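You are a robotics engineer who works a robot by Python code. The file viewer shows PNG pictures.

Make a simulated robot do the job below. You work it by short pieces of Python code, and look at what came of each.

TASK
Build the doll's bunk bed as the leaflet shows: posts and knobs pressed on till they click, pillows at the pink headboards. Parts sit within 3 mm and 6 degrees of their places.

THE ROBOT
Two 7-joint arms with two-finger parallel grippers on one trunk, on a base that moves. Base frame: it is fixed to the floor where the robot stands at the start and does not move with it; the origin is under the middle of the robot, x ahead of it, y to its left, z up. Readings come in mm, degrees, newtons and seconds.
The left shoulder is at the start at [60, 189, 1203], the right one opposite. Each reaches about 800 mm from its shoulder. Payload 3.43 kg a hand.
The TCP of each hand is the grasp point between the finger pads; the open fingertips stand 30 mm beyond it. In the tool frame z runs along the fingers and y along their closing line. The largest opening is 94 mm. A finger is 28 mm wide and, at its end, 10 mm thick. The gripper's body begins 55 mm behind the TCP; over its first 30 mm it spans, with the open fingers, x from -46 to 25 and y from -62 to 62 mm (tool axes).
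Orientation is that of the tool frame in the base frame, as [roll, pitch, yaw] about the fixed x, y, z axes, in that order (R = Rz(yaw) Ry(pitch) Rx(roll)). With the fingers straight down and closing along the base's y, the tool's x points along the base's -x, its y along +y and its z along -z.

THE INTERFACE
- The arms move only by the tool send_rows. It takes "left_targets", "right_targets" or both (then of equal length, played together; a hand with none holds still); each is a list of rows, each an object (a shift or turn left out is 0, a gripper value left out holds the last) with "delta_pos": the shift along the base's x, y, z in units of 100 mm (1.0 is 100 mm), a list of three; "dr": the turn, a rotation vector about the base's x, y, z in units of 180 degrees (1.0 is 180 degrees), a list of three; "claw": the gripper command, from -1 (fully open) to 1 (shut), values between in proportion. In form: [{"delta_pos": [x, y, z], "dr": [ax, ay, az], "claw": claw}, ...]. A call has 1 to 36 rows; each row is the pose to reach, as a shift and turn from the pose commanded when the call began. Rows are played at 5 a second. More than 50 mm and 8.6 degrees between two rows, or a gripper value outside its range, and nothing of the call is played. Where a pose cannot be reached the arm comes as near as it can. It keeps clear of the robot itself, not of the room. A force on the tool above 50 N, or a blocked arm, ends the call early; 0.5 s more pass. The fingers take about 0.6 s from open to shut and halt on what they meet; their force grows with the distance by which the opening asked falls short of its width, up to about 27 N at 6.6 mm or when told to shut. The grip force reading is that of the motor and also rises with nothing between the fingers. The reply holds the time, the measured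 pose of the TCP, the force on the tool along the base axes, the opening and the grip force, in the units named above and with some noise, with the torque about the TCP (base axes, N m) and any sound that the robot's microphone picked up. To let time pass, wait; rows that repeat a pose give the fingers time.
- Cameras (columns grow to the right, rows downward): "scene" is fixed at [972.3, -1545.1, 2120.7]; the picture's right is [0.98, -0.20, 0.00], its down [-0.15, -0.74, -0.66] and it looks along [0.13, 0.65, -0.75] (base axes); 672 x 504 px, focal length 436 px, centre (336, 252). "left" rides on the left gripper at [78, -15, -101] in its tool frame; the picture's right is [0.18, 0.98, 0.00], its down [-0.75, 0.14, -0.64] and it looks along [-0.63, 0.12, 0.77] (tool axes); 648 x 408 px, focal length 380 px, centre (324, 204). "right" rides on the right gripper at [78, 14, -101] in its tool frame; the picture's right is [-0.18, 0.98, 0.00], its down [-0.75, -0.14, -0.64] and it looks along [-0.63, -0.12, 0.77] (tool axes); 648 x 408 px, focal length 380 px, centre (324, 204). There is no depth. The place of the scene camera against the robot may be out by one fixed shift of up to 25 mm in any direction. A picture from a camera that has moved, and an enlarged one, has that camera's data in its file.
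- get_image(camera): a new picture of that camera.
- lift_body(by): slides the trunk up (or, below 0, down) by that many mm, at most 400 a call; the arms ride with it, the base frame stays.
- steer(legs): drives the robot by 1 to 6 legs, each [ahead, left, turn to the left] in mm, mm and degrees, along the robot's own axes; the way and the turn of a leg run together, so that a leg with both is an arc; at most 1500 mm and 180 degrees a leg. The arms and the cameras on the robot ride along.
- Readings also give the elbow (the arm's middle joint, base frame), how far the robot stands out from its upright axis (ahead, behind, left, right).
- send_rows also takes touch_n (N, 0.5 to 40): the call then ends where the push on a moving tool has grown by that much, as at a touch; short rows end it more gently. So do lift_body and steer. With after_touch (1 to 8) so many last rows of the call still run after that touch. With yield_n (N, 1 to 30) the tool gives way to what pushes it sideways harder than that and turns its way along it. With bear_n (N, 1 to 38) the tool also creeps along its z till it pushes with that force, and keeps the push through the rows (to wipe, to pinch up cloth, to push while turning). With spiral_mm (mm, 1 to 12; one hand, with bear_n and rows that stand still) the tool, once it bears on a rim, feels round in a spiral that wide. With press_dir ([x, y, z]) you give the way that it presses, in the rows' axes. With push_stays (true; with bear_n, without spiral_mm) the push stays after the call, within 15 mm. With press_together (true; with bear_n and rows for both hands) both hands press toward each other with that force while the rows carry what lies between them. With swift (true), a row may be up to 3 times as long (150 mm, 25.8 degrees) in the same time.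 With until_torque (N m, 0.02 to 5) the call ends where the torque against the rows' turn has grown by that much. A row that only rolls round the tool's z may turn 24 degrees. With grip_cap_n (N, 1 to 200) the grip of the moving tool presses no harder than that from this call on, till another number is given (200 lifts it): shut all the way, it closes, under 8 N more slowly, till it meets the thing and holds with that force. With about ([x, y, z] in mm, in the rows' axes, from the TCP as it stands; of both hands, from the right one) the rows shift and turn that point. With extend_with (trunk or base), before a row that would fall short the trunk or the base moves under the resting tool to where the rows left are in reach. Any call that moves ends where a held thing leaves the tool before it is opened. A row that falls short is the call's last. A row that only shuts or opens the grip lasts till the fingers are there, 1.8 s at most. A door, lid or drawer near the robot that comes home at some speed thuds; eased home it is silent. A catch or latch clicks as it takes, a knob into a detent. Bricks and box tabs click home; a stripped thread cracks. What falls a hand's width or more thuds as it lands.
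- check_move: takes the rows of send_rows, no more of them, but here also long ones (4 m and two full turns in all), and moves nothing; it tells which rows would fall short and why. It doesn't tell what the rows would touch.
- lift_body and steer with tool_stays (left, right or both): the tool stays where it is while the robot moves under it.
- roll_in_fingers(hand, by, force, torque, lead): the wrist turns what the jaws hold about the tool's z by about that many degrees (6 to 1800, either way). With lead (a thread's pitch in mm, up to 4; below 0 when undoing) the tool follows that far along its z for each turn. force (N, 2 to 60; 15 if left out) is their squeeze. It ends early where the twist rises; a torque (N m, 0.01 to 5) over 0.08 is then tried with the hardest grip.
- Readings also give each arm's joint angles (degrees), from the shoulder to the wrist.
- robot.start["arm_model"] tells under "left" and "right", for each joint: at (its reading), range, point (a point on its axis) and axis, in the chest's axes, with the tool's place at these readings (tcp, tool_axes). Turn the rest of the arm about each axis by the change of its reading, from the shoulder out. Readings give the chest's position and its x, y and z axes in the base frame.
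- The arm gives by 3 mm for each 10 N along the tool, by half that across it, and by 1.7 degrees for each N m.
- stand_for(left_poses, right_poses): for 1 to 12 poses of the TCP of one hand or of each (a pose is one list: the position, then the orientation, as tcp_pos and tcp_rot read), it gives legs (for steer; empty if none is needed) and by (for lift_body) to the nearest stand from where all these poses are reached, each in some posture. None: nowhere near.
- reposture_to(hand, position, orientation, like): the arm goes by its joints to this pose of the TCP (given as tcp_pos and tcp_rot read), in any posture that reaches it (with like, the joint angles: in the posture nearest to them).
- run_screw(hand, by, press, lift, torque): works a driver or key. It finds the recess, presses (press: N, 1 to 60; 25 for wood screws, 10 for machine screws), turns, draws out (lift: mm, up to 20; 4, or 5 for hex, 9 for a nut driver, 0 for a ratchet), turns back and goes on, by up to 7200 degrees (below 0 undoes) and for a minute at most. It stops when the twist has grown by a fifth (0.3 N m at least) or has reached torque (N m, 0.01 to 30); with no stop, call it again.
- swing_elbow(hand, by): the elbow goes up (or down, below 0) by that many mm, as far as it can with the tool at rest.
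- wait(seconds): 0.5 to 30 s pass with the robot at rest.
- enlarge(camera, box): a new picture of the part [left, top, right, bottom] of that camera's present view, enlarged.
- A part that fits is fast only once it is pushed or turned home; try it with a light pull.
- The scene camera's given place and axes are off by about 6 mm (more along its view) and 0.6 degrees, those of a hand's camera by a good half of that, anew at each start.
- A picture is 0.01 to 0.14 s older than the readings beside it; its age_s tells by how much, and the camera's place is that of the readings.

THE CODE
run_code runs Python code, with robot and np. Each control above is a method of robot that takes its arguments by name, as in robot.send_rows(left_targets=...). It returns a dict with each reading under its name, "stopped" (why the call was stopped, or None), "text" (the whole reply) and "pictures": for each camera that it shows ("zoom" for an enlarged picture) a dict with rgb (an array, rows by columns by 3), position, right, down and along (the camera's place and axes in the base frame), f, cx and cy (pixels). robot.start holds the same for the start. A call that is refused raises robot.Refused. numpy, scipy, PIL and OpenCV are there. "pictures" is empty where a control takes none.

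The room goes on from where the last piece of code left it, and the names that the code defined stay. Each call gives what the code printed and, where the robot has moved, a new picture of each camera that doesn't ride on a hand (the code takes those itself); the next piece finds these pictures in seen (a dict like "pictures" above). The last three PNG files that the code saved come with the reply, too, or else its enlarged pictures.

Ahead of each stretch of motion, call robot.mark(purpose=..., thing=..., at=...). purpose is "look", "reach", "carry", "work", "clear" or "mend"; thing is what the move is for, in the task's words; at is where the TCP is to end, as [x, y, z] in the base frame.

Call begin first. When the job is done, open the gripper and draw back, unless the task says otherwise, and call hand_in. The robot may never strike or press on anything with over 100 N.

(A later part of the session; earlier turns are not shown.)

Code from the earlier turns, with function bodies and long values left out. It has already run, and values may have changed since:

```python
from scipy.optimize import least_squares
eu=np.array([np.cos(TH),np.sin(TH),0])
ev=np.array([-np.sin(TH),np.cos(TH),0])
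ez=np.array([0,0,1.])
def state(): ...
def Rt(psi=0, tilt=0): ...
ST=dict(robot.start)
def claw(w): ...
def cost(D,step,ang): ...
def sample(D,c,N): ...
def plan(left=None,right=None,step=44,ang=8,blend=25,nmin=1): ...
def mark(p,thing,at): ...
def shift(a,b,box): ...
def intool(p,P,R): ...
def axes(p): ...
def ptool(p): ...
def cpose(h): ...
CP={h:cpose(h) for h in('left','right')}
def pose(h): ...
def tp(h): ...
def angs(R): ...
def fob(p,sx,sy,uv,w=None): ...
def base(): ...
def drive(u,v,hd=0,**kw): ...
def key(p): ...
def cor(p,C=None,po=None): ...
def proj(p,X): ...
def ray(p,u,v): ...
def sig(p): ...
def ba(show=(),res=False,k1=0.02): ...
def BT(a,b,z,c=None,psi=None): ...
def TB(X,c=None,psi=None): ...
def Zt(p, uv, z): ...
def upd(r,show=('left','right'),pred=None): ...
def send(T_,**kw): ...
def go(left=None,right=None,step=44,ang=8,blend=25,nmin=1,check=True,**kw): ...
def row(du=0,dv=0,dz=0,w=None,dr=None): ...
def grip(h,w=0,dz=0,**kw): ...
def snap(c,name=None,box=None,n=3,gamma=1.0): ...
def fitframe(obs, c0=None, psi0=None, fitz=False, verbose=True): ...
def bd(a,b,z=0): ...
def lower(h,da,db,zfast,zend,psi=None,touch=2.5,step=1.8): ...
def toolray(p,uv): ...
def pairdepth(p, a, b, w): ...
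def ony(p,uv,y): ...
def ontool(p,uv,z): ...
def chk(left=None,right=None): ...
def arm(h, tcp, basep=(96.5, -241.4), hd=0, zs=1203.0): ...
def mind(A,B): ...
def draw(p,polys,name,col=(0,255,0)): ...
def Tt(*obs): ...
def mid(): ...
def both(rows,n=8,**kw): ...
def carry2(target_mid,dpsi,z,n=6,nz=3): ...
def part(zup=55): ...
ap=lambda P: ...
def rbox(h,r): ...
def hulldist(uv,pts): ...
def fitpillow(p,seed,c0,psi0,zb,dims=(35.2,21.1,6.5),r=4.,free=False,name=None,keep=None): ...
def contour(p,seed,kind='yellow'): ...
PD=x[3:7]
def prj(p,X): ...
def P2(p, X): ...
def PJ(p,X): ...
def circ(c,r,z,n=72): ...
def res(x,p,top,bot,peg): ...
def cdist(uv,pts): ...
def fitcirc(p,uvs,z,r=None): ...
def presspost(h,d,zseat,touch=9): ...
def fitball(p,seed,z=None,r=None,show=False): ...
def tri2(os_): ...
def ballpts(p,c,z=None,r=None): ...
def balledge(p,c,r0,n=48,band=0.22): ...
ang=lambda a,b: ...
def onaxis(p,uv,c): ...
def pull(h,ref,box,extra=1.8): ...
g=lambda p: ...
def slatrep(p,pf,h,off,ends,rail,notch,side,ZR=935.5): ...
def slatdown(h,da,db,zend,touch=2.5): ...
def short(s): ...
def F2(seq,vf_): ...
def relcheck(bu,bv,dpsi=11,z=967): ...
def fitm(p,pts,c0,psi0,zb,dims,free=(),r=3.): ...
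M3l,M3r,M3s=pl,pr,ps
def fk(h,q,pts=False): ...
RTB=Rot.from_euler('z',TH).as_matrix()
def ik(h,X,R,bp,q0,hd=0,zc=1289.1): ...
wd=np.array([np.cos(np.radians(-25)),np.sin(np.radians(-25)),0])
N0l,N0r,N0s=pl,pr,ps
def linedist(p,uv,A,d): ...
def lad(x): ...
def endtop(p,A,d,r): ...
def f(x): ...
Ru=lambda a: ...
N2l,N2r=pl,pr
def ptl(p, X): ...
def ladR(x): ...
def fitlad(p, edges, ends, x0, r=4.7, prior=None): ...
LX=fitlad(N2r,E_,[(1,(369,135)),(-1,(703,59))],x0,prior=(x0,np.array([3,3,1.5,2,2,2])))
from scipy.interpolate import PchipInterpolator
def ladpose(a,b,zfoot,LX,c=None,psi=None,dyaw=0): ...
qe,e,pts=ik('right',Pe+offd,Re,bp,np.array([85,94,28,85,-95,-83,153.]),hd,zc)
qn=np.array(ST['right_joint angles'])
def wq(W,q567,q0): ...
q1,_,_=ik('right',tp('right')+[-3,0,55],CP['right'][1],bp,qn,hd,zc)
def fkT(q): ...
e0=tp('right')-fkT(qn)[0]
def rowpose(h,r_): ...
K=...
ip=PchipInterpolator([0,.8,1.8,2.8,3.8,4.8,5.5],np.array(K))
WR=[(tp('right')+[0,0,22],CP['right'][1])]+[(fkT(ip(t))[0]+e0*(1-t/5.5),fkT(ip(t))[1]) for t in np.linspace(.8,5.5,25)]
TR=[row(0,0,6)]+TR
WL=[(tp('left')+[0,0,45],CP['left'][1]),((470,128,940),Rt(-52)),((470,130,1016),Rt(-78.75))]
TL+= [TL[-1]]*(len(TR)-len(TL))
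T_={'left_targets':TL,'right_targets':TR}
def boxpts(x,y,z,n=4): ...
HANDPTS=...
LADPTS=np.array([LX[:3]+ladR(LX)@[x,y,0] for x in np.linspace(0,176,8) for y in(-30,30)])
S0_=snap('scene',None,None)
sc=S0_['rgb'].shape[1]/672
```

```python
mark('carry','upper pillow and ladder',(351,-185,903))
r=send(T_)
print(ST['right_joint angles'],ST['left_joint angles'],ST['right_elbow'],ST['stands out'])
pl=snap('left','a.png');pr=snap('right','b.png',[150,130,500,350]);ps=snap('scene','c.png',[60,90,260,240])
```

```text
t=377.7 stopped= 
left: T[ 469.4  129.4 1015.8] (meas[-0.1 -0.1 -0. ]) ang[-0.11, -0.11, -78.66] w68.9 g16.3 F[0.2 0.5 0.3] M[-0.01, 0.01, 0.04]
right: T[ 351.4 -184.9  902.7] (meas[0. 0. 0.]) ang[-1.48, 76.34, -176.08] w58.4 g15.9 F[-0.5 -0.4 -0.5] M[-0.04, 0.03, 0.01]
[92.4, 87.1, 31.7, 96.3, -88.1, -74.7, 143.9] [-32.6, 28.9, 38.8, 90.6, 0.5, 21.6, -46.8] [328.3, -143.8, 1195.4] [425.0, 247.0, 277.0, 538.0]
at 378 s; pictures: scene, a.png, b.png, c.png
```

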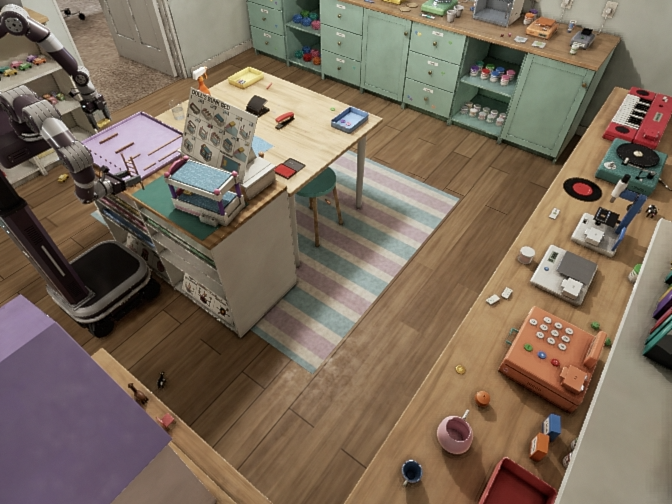

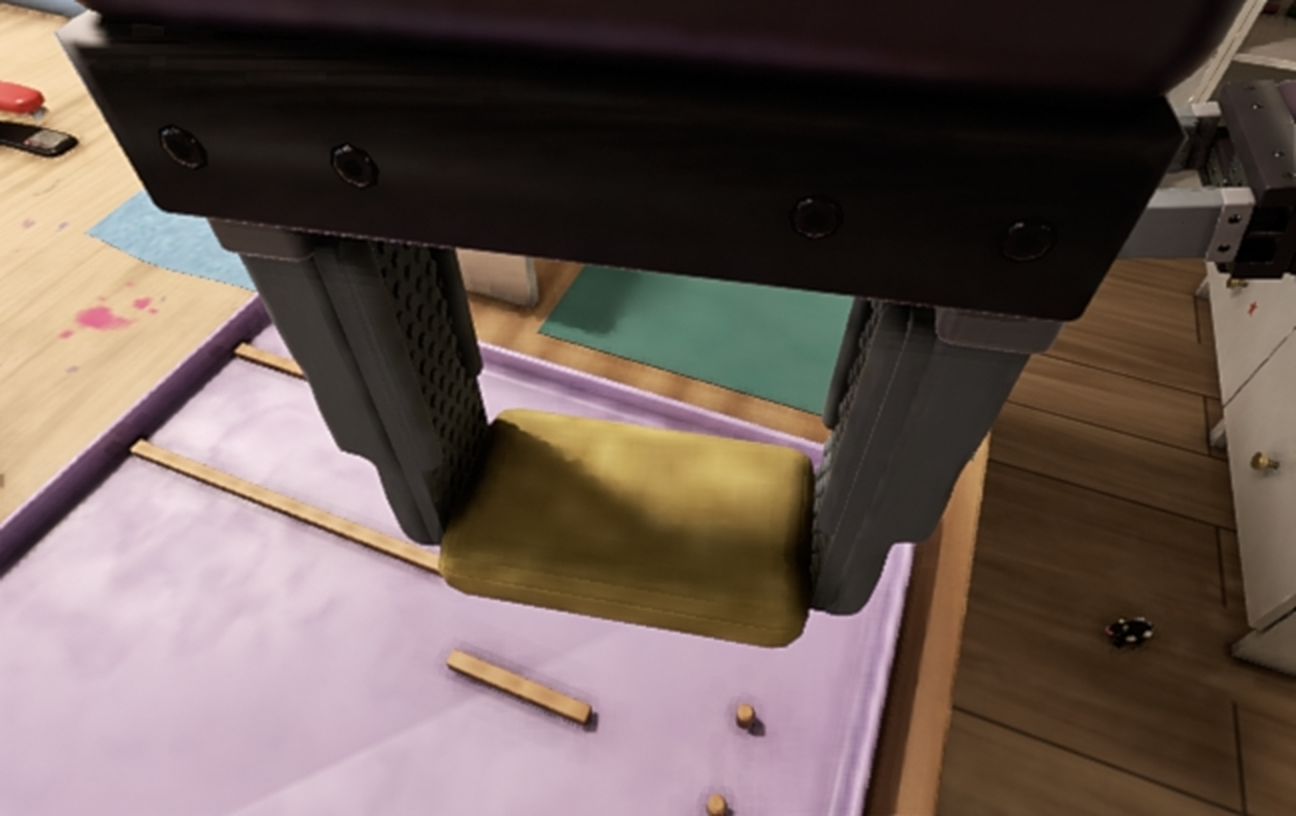

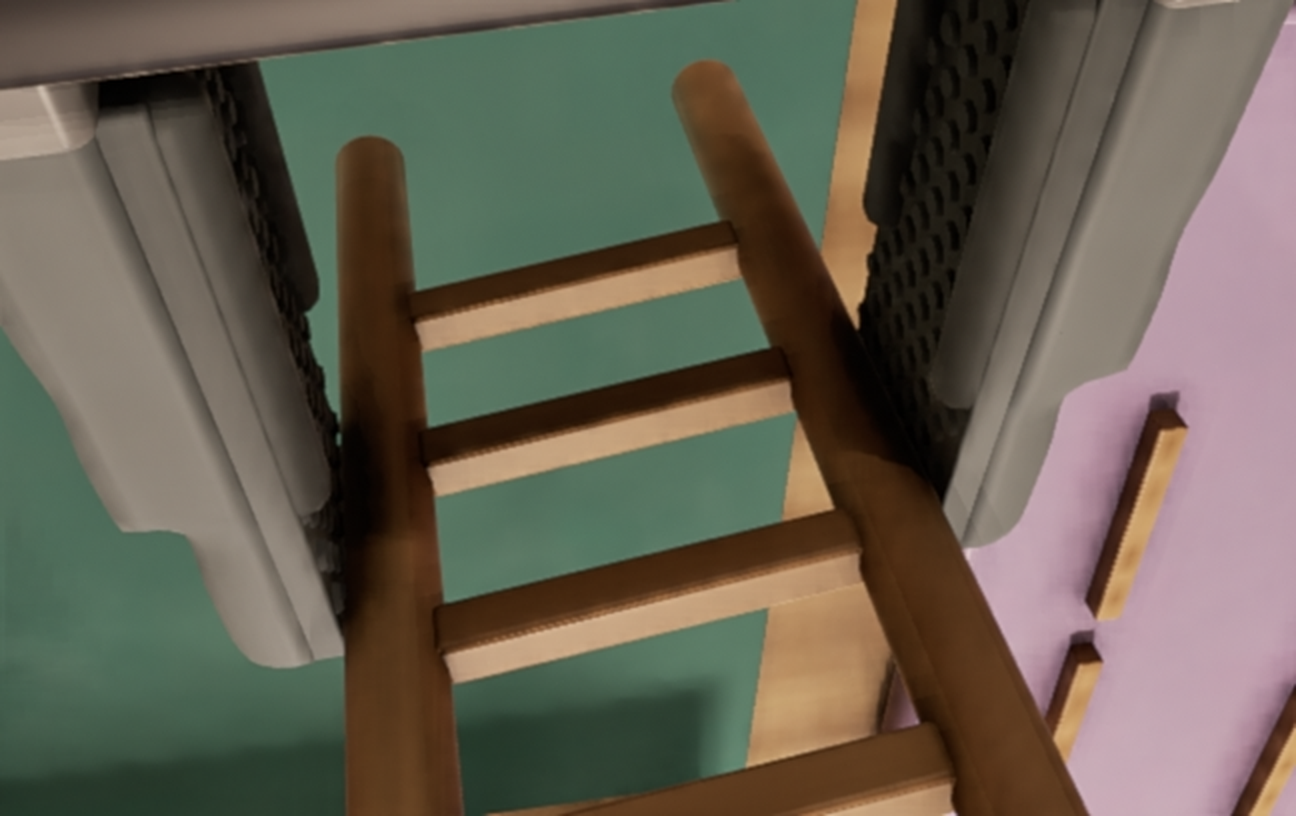

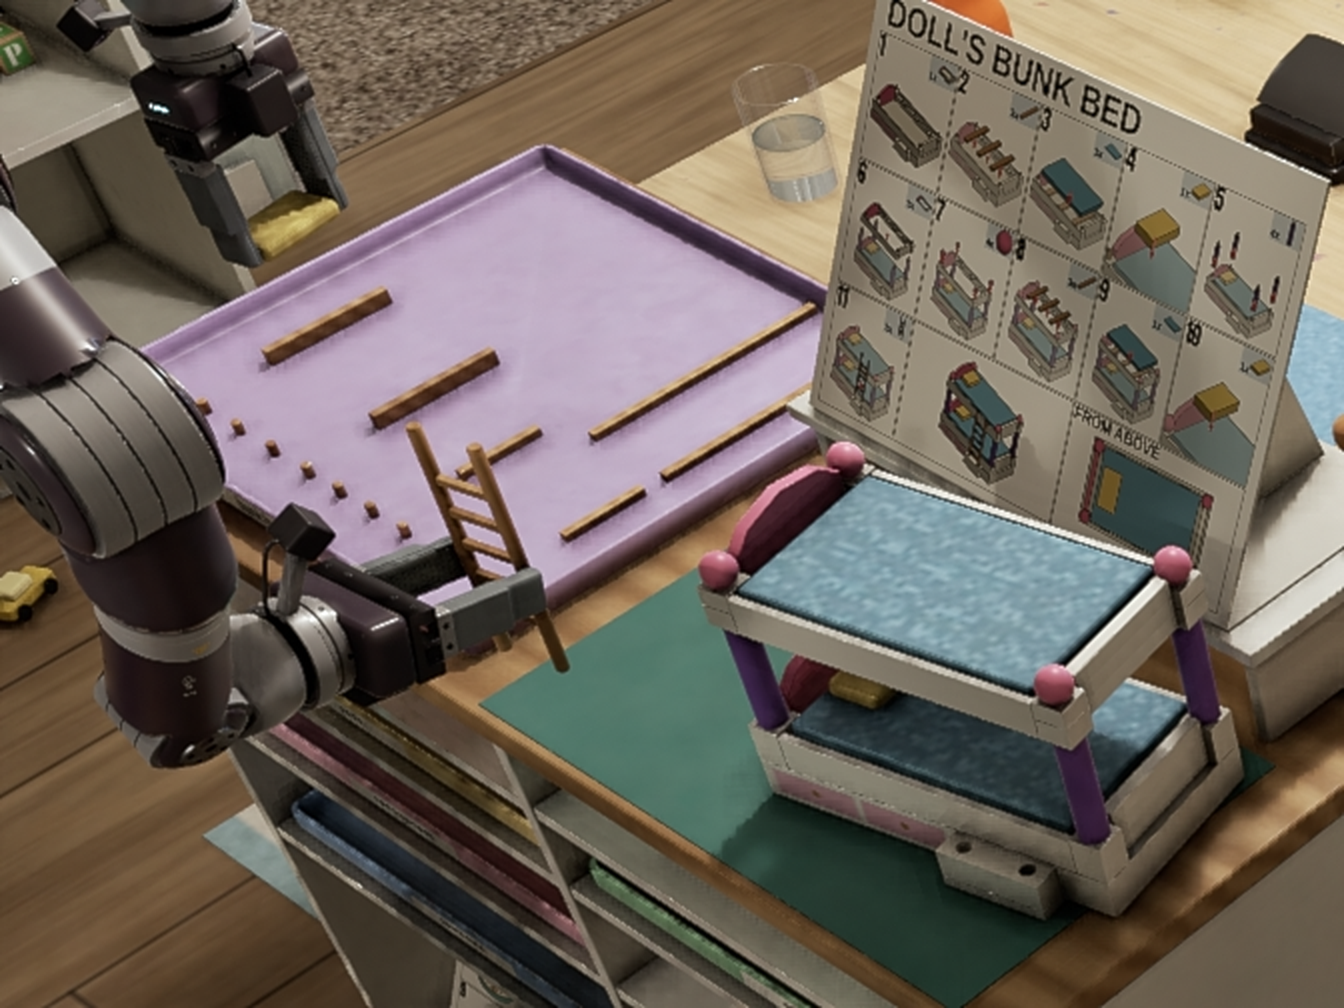

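```python
a=snap('scene','a.png',[192,140,222,165],gamma=.7)
SH=snap('scene','b.png',[192,205,224,229],gamma=.7)
mark('carry','upper pillow and ladder',(466,-247,1016))
r=drive(94,-237,0)
pl=snap('left','c.png')
```

```text
t=380.4 stopped= 
left: T[ 461.9 -257.3 1015.8] (meas[0. 0. 0.]) ang[-0.08, -0.21, -79.75] w68.9 g15.7 F[ 0.5  0.1 -0.4] M[0.02, 0.01, -0.02]
right: T[ 339.2 -569.   903.6] (meas[0. 0. 0.]) ang[-0.98, 76.34, -176.7] w58.4 g15.9 F[-0.2 -0.9 -0.7] M[0.01, 0.04, -0.01]
base (array([  91.2, -239.8]), np.float64(-0.7987447817488561)) [224.0, -115.7, 41.5]
at 380 s; pictures: scene, a.png, b.png, c.png
```

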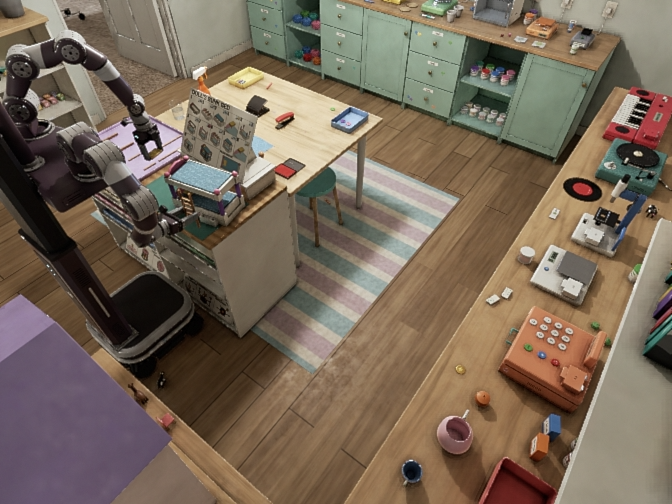

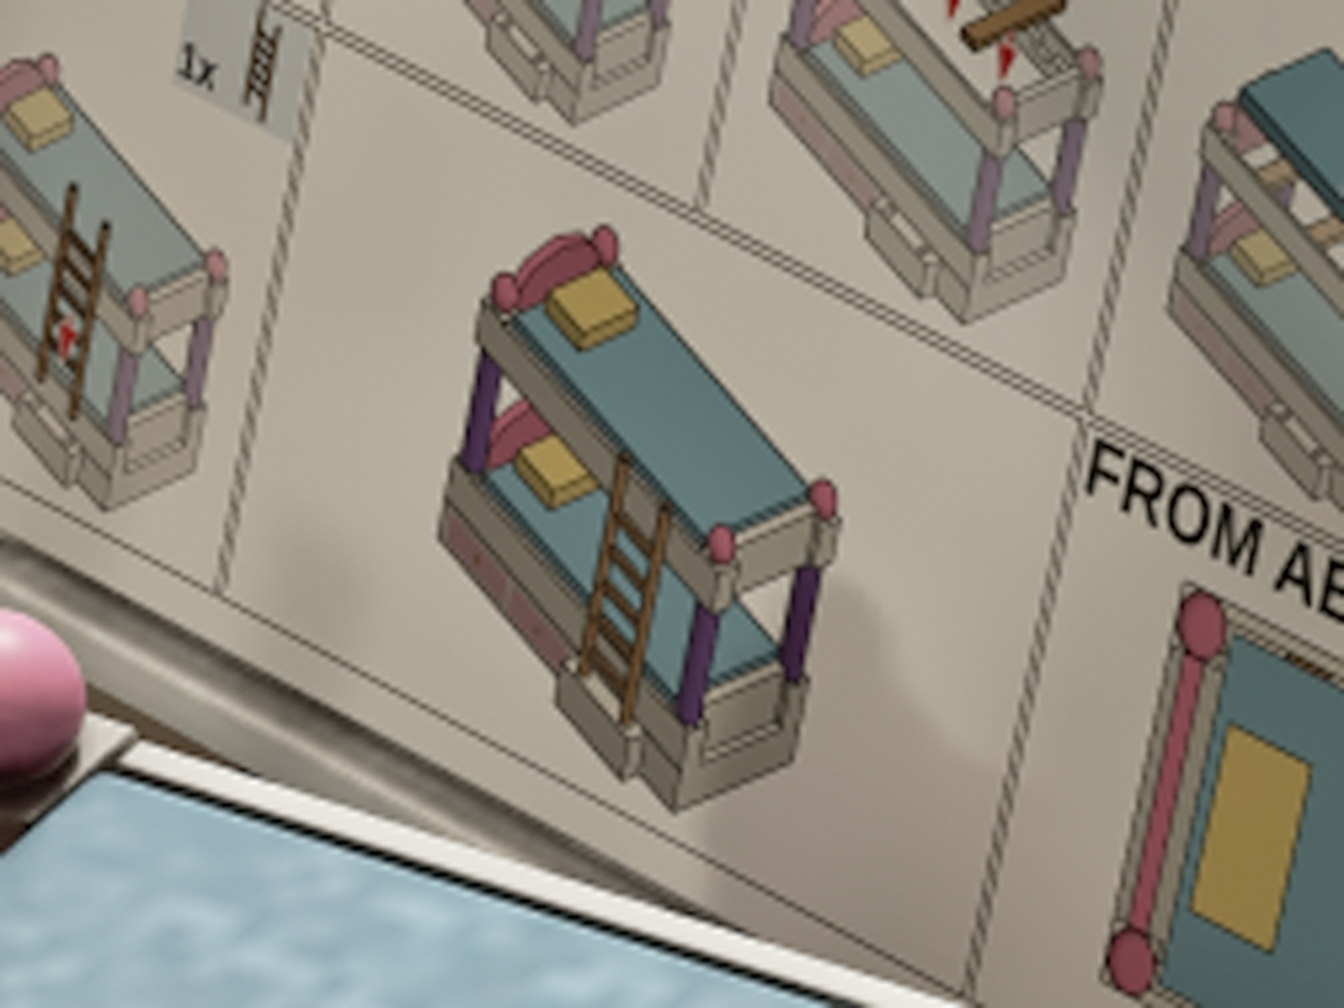

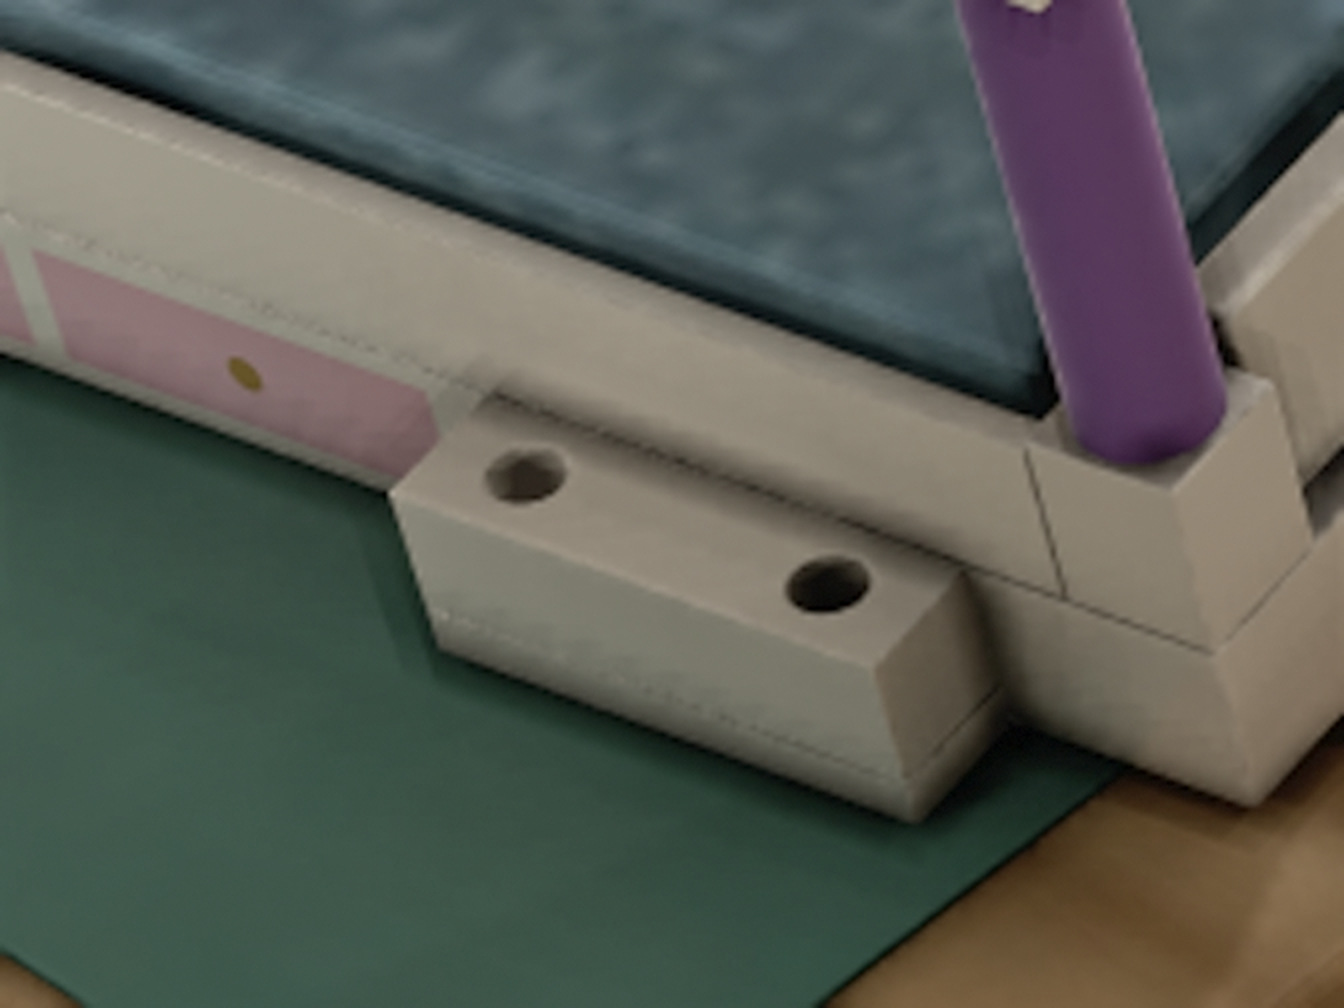

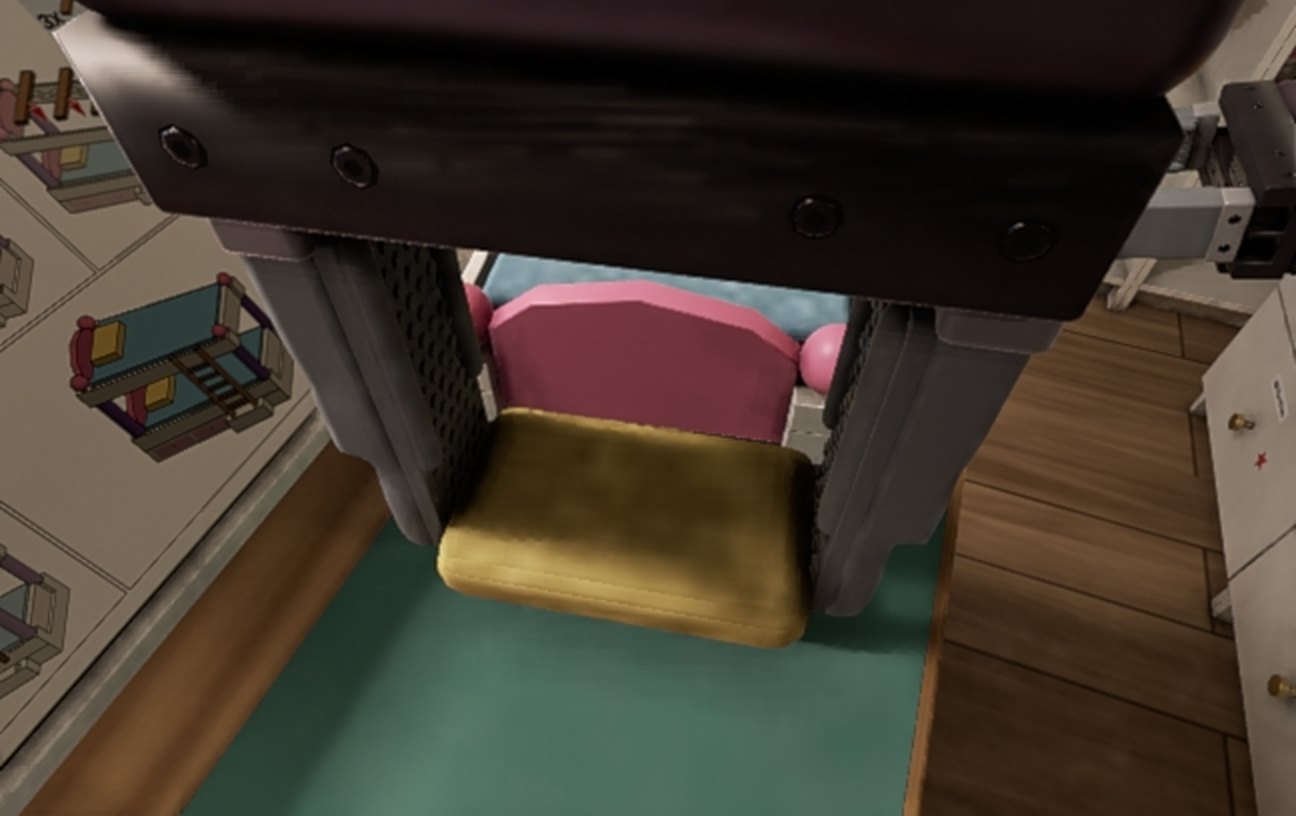

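```python
zb=tp('left')[2]-33.5
seedx=tp('left')
xp=fitpillow(pl,(630,560),tp('left')[:2],10.3,zb)
try: xq=fitpillow(N2l,(630,500),(473.5,113.5),65,764.7);print('in tray, rel. TCP',(np.r_[xq[:2],0]-[476,113,0])@wd,(np.r_[xq[:2],0]-[476,113,0])@np.array([-wd[1],wd[0],0]))
except Exception as e: print(e)
o=TB(np.r_[xp[:2],0])-TB(tp('left'));print('offset a,b',o[:2])
```

```text
pillow [461.17, -255.83, 10.11] median res 6.14
pillow [474.26, 113.26, 64.66] median res 3.01
in tray, rel. TCP -1.6892234654032596 -0.49984804684672574
offset a,b [-0.4  1.6]
at 380 s; pictures: none, as the robot has not moved
```

```python
for zb in(766,765,764):
    print(zb)
    a=fitpillow(N0l,(630,630),(473.5,113.5),65,zb,dims=(34.6,20.7,6),r=4.5)
    b=fitpillow(N2l,(630,500),(473.5,113.5),65,zb,dims=(34.6,20.7,6),r=4.5)
    c=fitpillow(pl,(630,560),tp('left')[:2],10.3,tp('left')[2]-798.2+zb,dims=(34.6,20.7,6),r=4.5,name='a.png');print((TB(np.r_[c[:2],0])-TB(tp('left')))[:2])
print(PD)
```

```text
766
pillow [471.81, 114.18, 65.06] median res 0.89
pillow [473.32, 113.3, 64.83] median res 2.73
pillow [461.47, -254.93, 10.14] median res 9.91
[0.  2.4]
765
pillow [472.17, 114.1, 65.03] median res 1.26
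pillow [473.62, 112.94, 64.83] median res 4.02
pillow [461.57, -255.32, 10.23] median res 11.21
[0. 2.]
764
pillow [472.48, 113.97, 64.98] median res 1.78
pillow [473.9, 112.6, 64.87] median res 5.18
pillow [461.45, -255.77, 10.28] median res 11.07
[-0.2  1.6]
[34.9 20.9  6.6  6.6]
at 380 s; pictures: a.png
```

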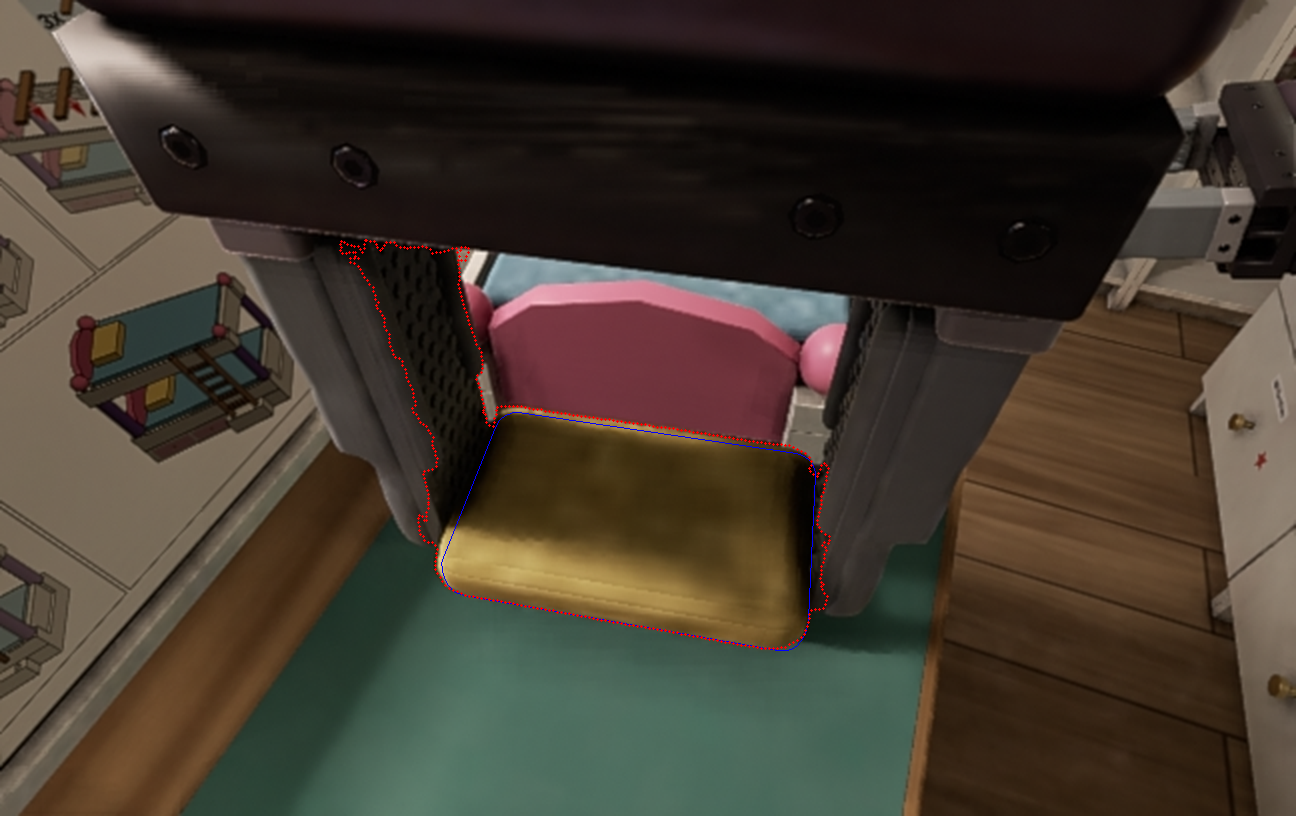

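```python
Pp=BT(0,82.3,982)
mark('carry','upper pillow',Pp)
r=go(left=[(Pp+[0,0,34],Rt(-78.75)),(Pp,Rt(-78.75))],step=30,blend=14)
pl=snap('left','a.png');ps=snap('scene','b.png',[160,145,220,190],gamma=.8)
print(TB(tp('left')))
```

```text
t=382.1 stopped= 
left: T[ 505.1 -392.1  982.1] (meas[ 0.3 -0.1  0. ]) ang[-0.05, 0.18, -78.69] w68.9 g16.4 F[-0.1 -0.1 -0.2] M[0.01, 0.03, 0.0]
[  0.1  78.4 982.1]
at 382 s; pictures: scene, a.png, b.png
```

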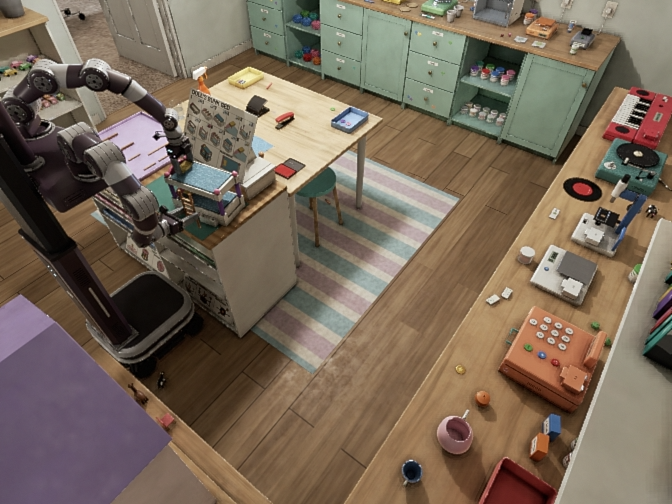

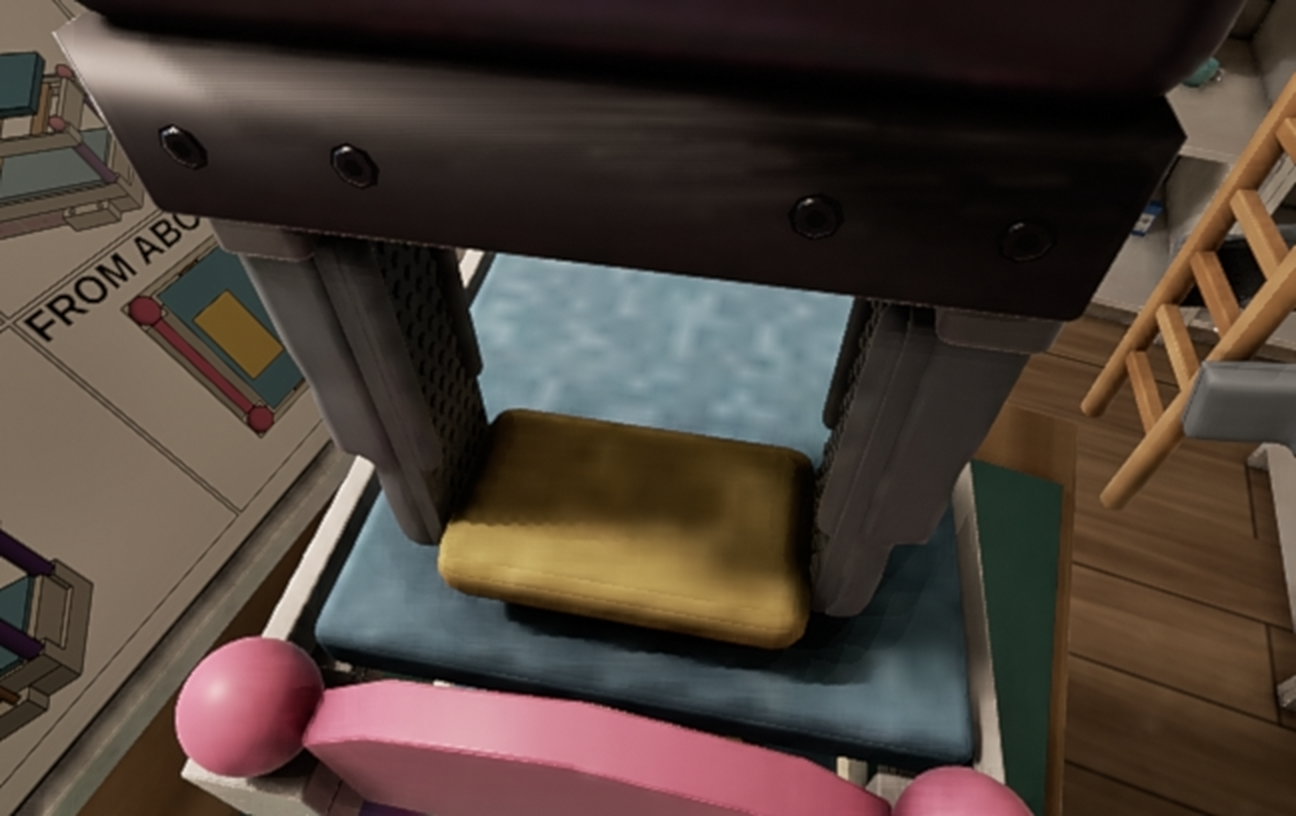

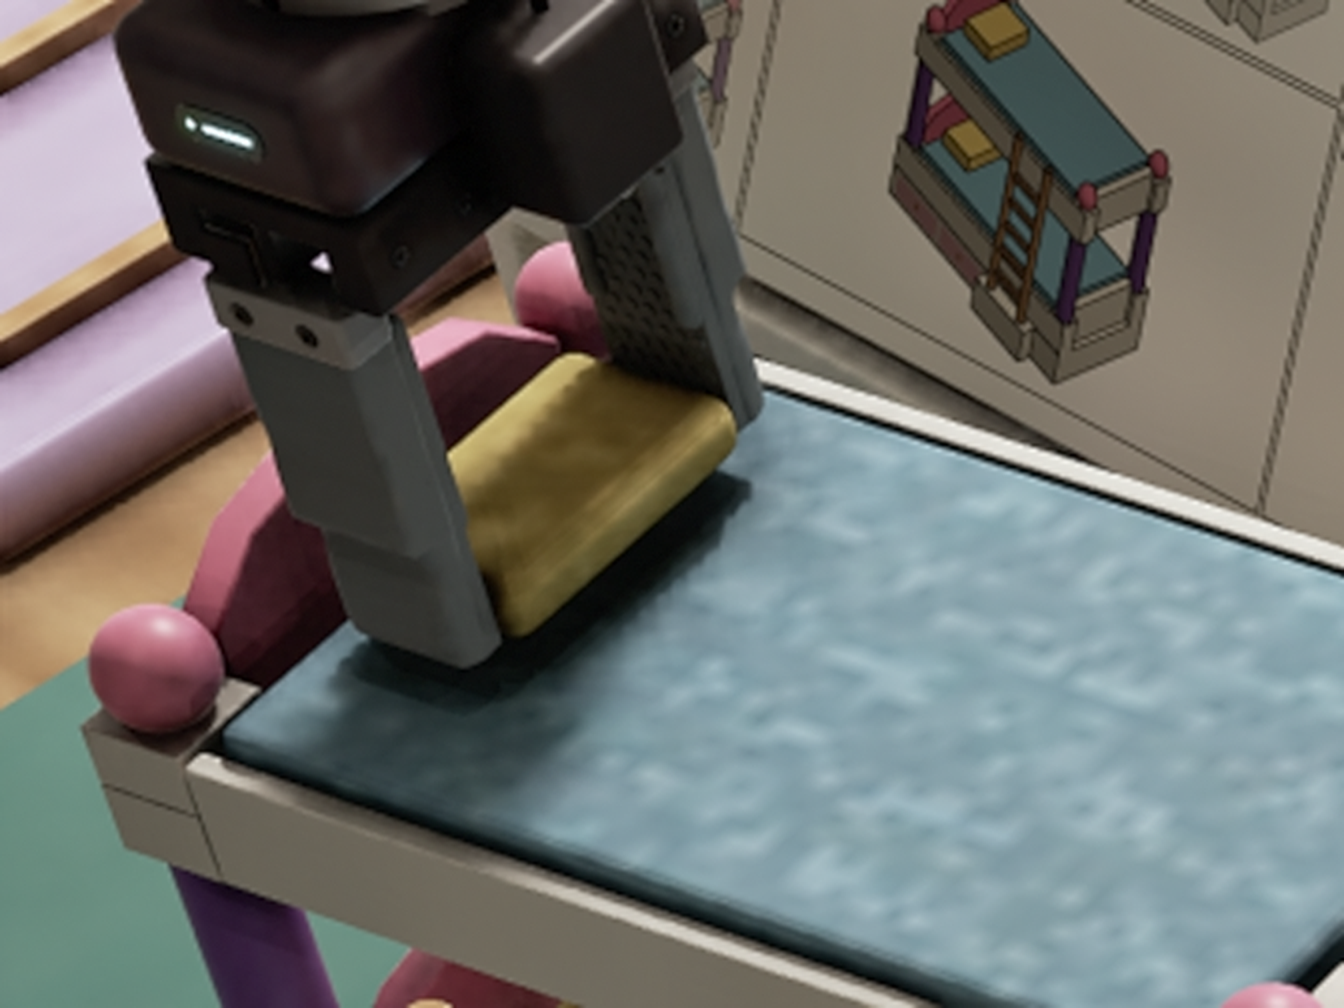

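```python
O1l,O1s=pl,ps
print('FH',TB(Zt(pl,(250,706),946.5)))
print('rails',[TB(Zt(pl,uv,935.5)) for uv in[(372,470),(288,636),(951,505),(983,770)]],'mattress head',[TB(Zt(pl,uv,933)) for uv in[(340,659),(950,764)]])
c1,p1=fitframe([(ps,(-62.8,127.7,945),(156,668))],verbose=True)
pts=np.array([(455,447),(510,402),(560,360),(580,354),(730,405),(736,440),(690,487),(600,568),(540,622),(515,636)],float)
def fitp(p,pts,c0,psi0,zb,dims=(34.9,20.9,6.6),r=5.5):
    q=cor(p,None,{})
    def model(x):
        B=rbox(dims,r);s=np.radians(x[2])
        X=np.stack([x[0]+B[:,0]*np.cos(s)-B[:,1]*np.sin(s),x[1]+B[:,0]*np.sin(s)+B[:,1]*np.cos(s),zb+dims[2]+B[:,2]],1)
        return proj(q,X[:,:1]*eu+X[:,1:2]*ev+X[:,2:]*ez)
    s=least_squares(lambda x:hulldist(model(x),pts),[*c0,psi0],diff_step=1e-4);return s.x,np.round(s.fun,1)
x,res=fitp(ps,pts,BT(0,81,0)[:2],11,982.1-32.3-1.7);print(TB(np.r_[x[:2],0],c1,p1),x[2],res)
Lz=snap('scene','a.png',[216,153,244,176],gamma=.8)
Lz2=snap('left','b.png',[55,115,175,225],gamma=.8)
```

```text
FH [ 61.7 126.3 946.5]
rails [array([ 67.8,  66.8, 935.5]), array([ 67.5, 109.3, 935.5]), array([-69. ,  51.2, 935.5]), array([-70.7, 109.6, 935.5])] mattress head [array([ 56.1, 111. , 933. ]), array([-65.6, 108.8, 933. ])]
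frame [ 519.7 -470.3] 11.25 dz -0.0 res [[-0.0, 0.0]]
[ 2.6 85.2  0. ] 10.924054676500974 [-0.6 -2.2 -2.5 -0.9  2.5 -2.  -2.7 -1.2 -0.3  0.2]
at 382 s; pictures: a.png, b.png
```

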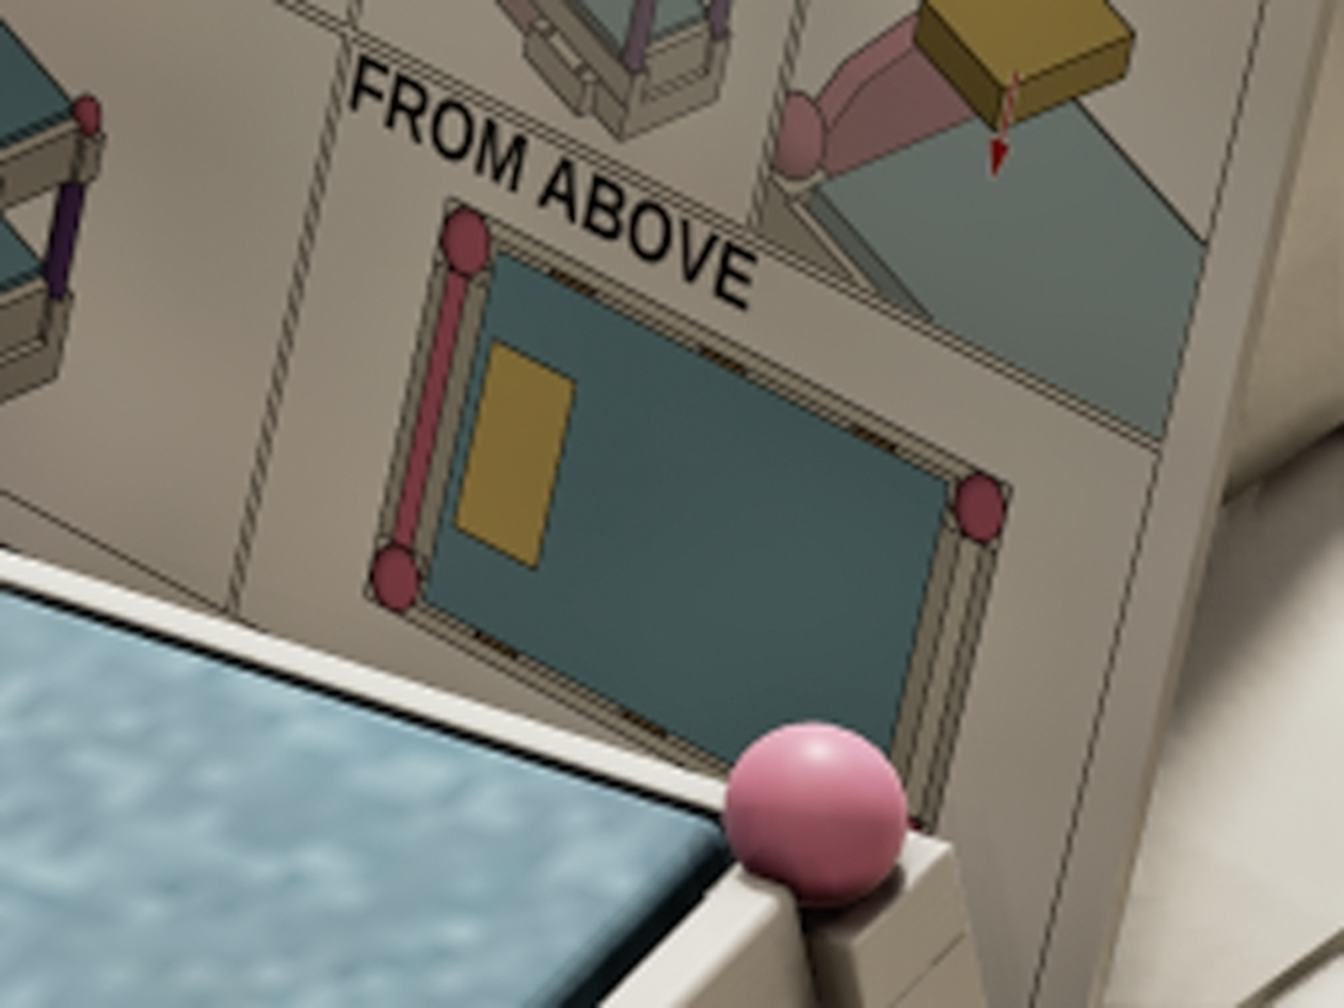

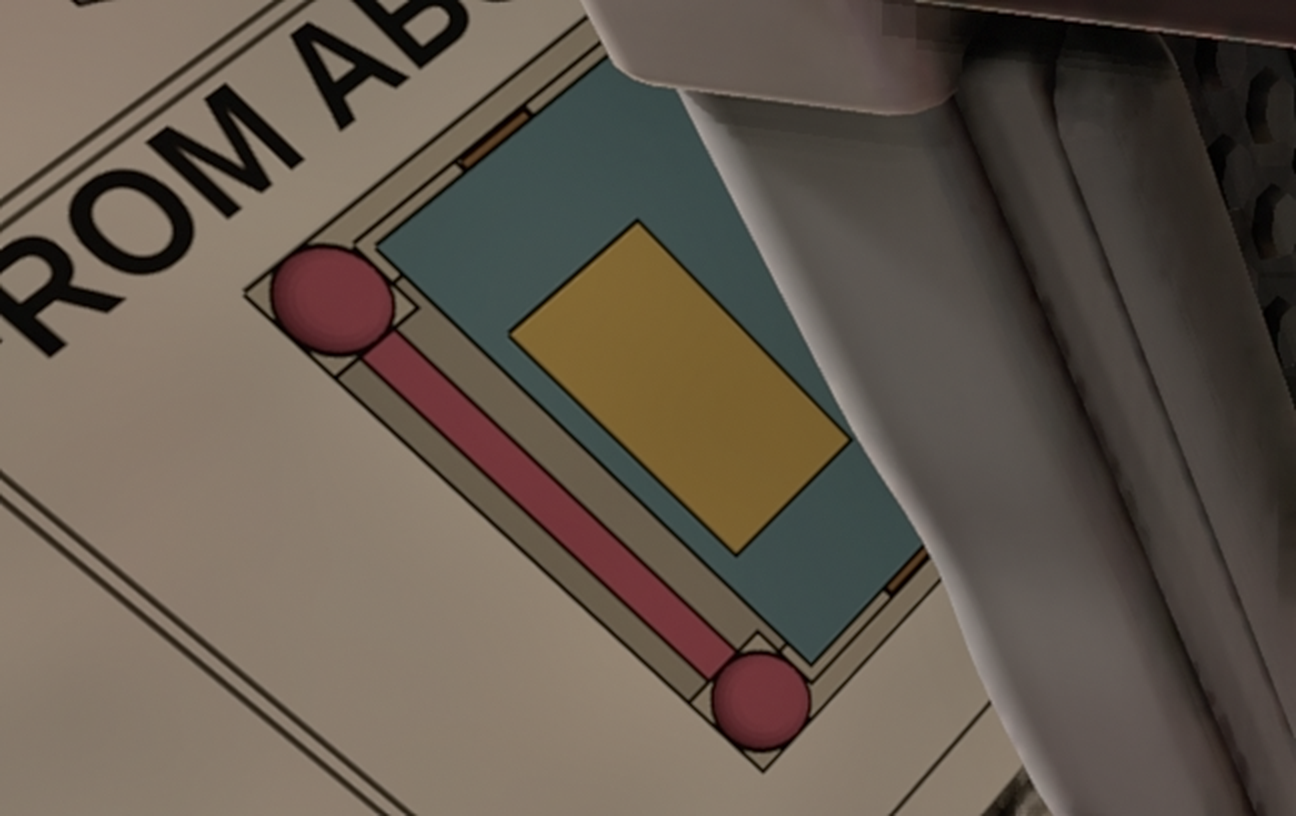

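```python
d=bd(-1.5,1.2)
mark('carry','upper pillow',tp('left')+[d[0],d[1],-11])
rows=[row(d[0]*s,d[1]*s,-z) for s,z in[(.6,2),(1,4.5),(1,7),(1,9),(1,10.5),(1,12),(1,13.5),(1,15)]]
r=send({'left_targets':rows},touch_n=2)
pl=snap('left','a.png');ps=snap('scene','b.png',[160,145,220,190],gamma=.8)
print(TB(tp('left')))
```

```text
t=383.9 stopped=stopped in row 6 (left hand): the force on the tool changed by as much as was asked; the commanded pose now li 
left: T[ 503.9 -388.1  973.5] (meas[0.  0.1 0. ]) ang[-0.02, 0.22, -78.68] w68.9 g16.7 F[-0.7 -0.   0.4] M[-0.02, -0.02, 0.01]
[ -0.3  82.6 973.5]
at 384 s; pictures: scene, a.png, b.png
```

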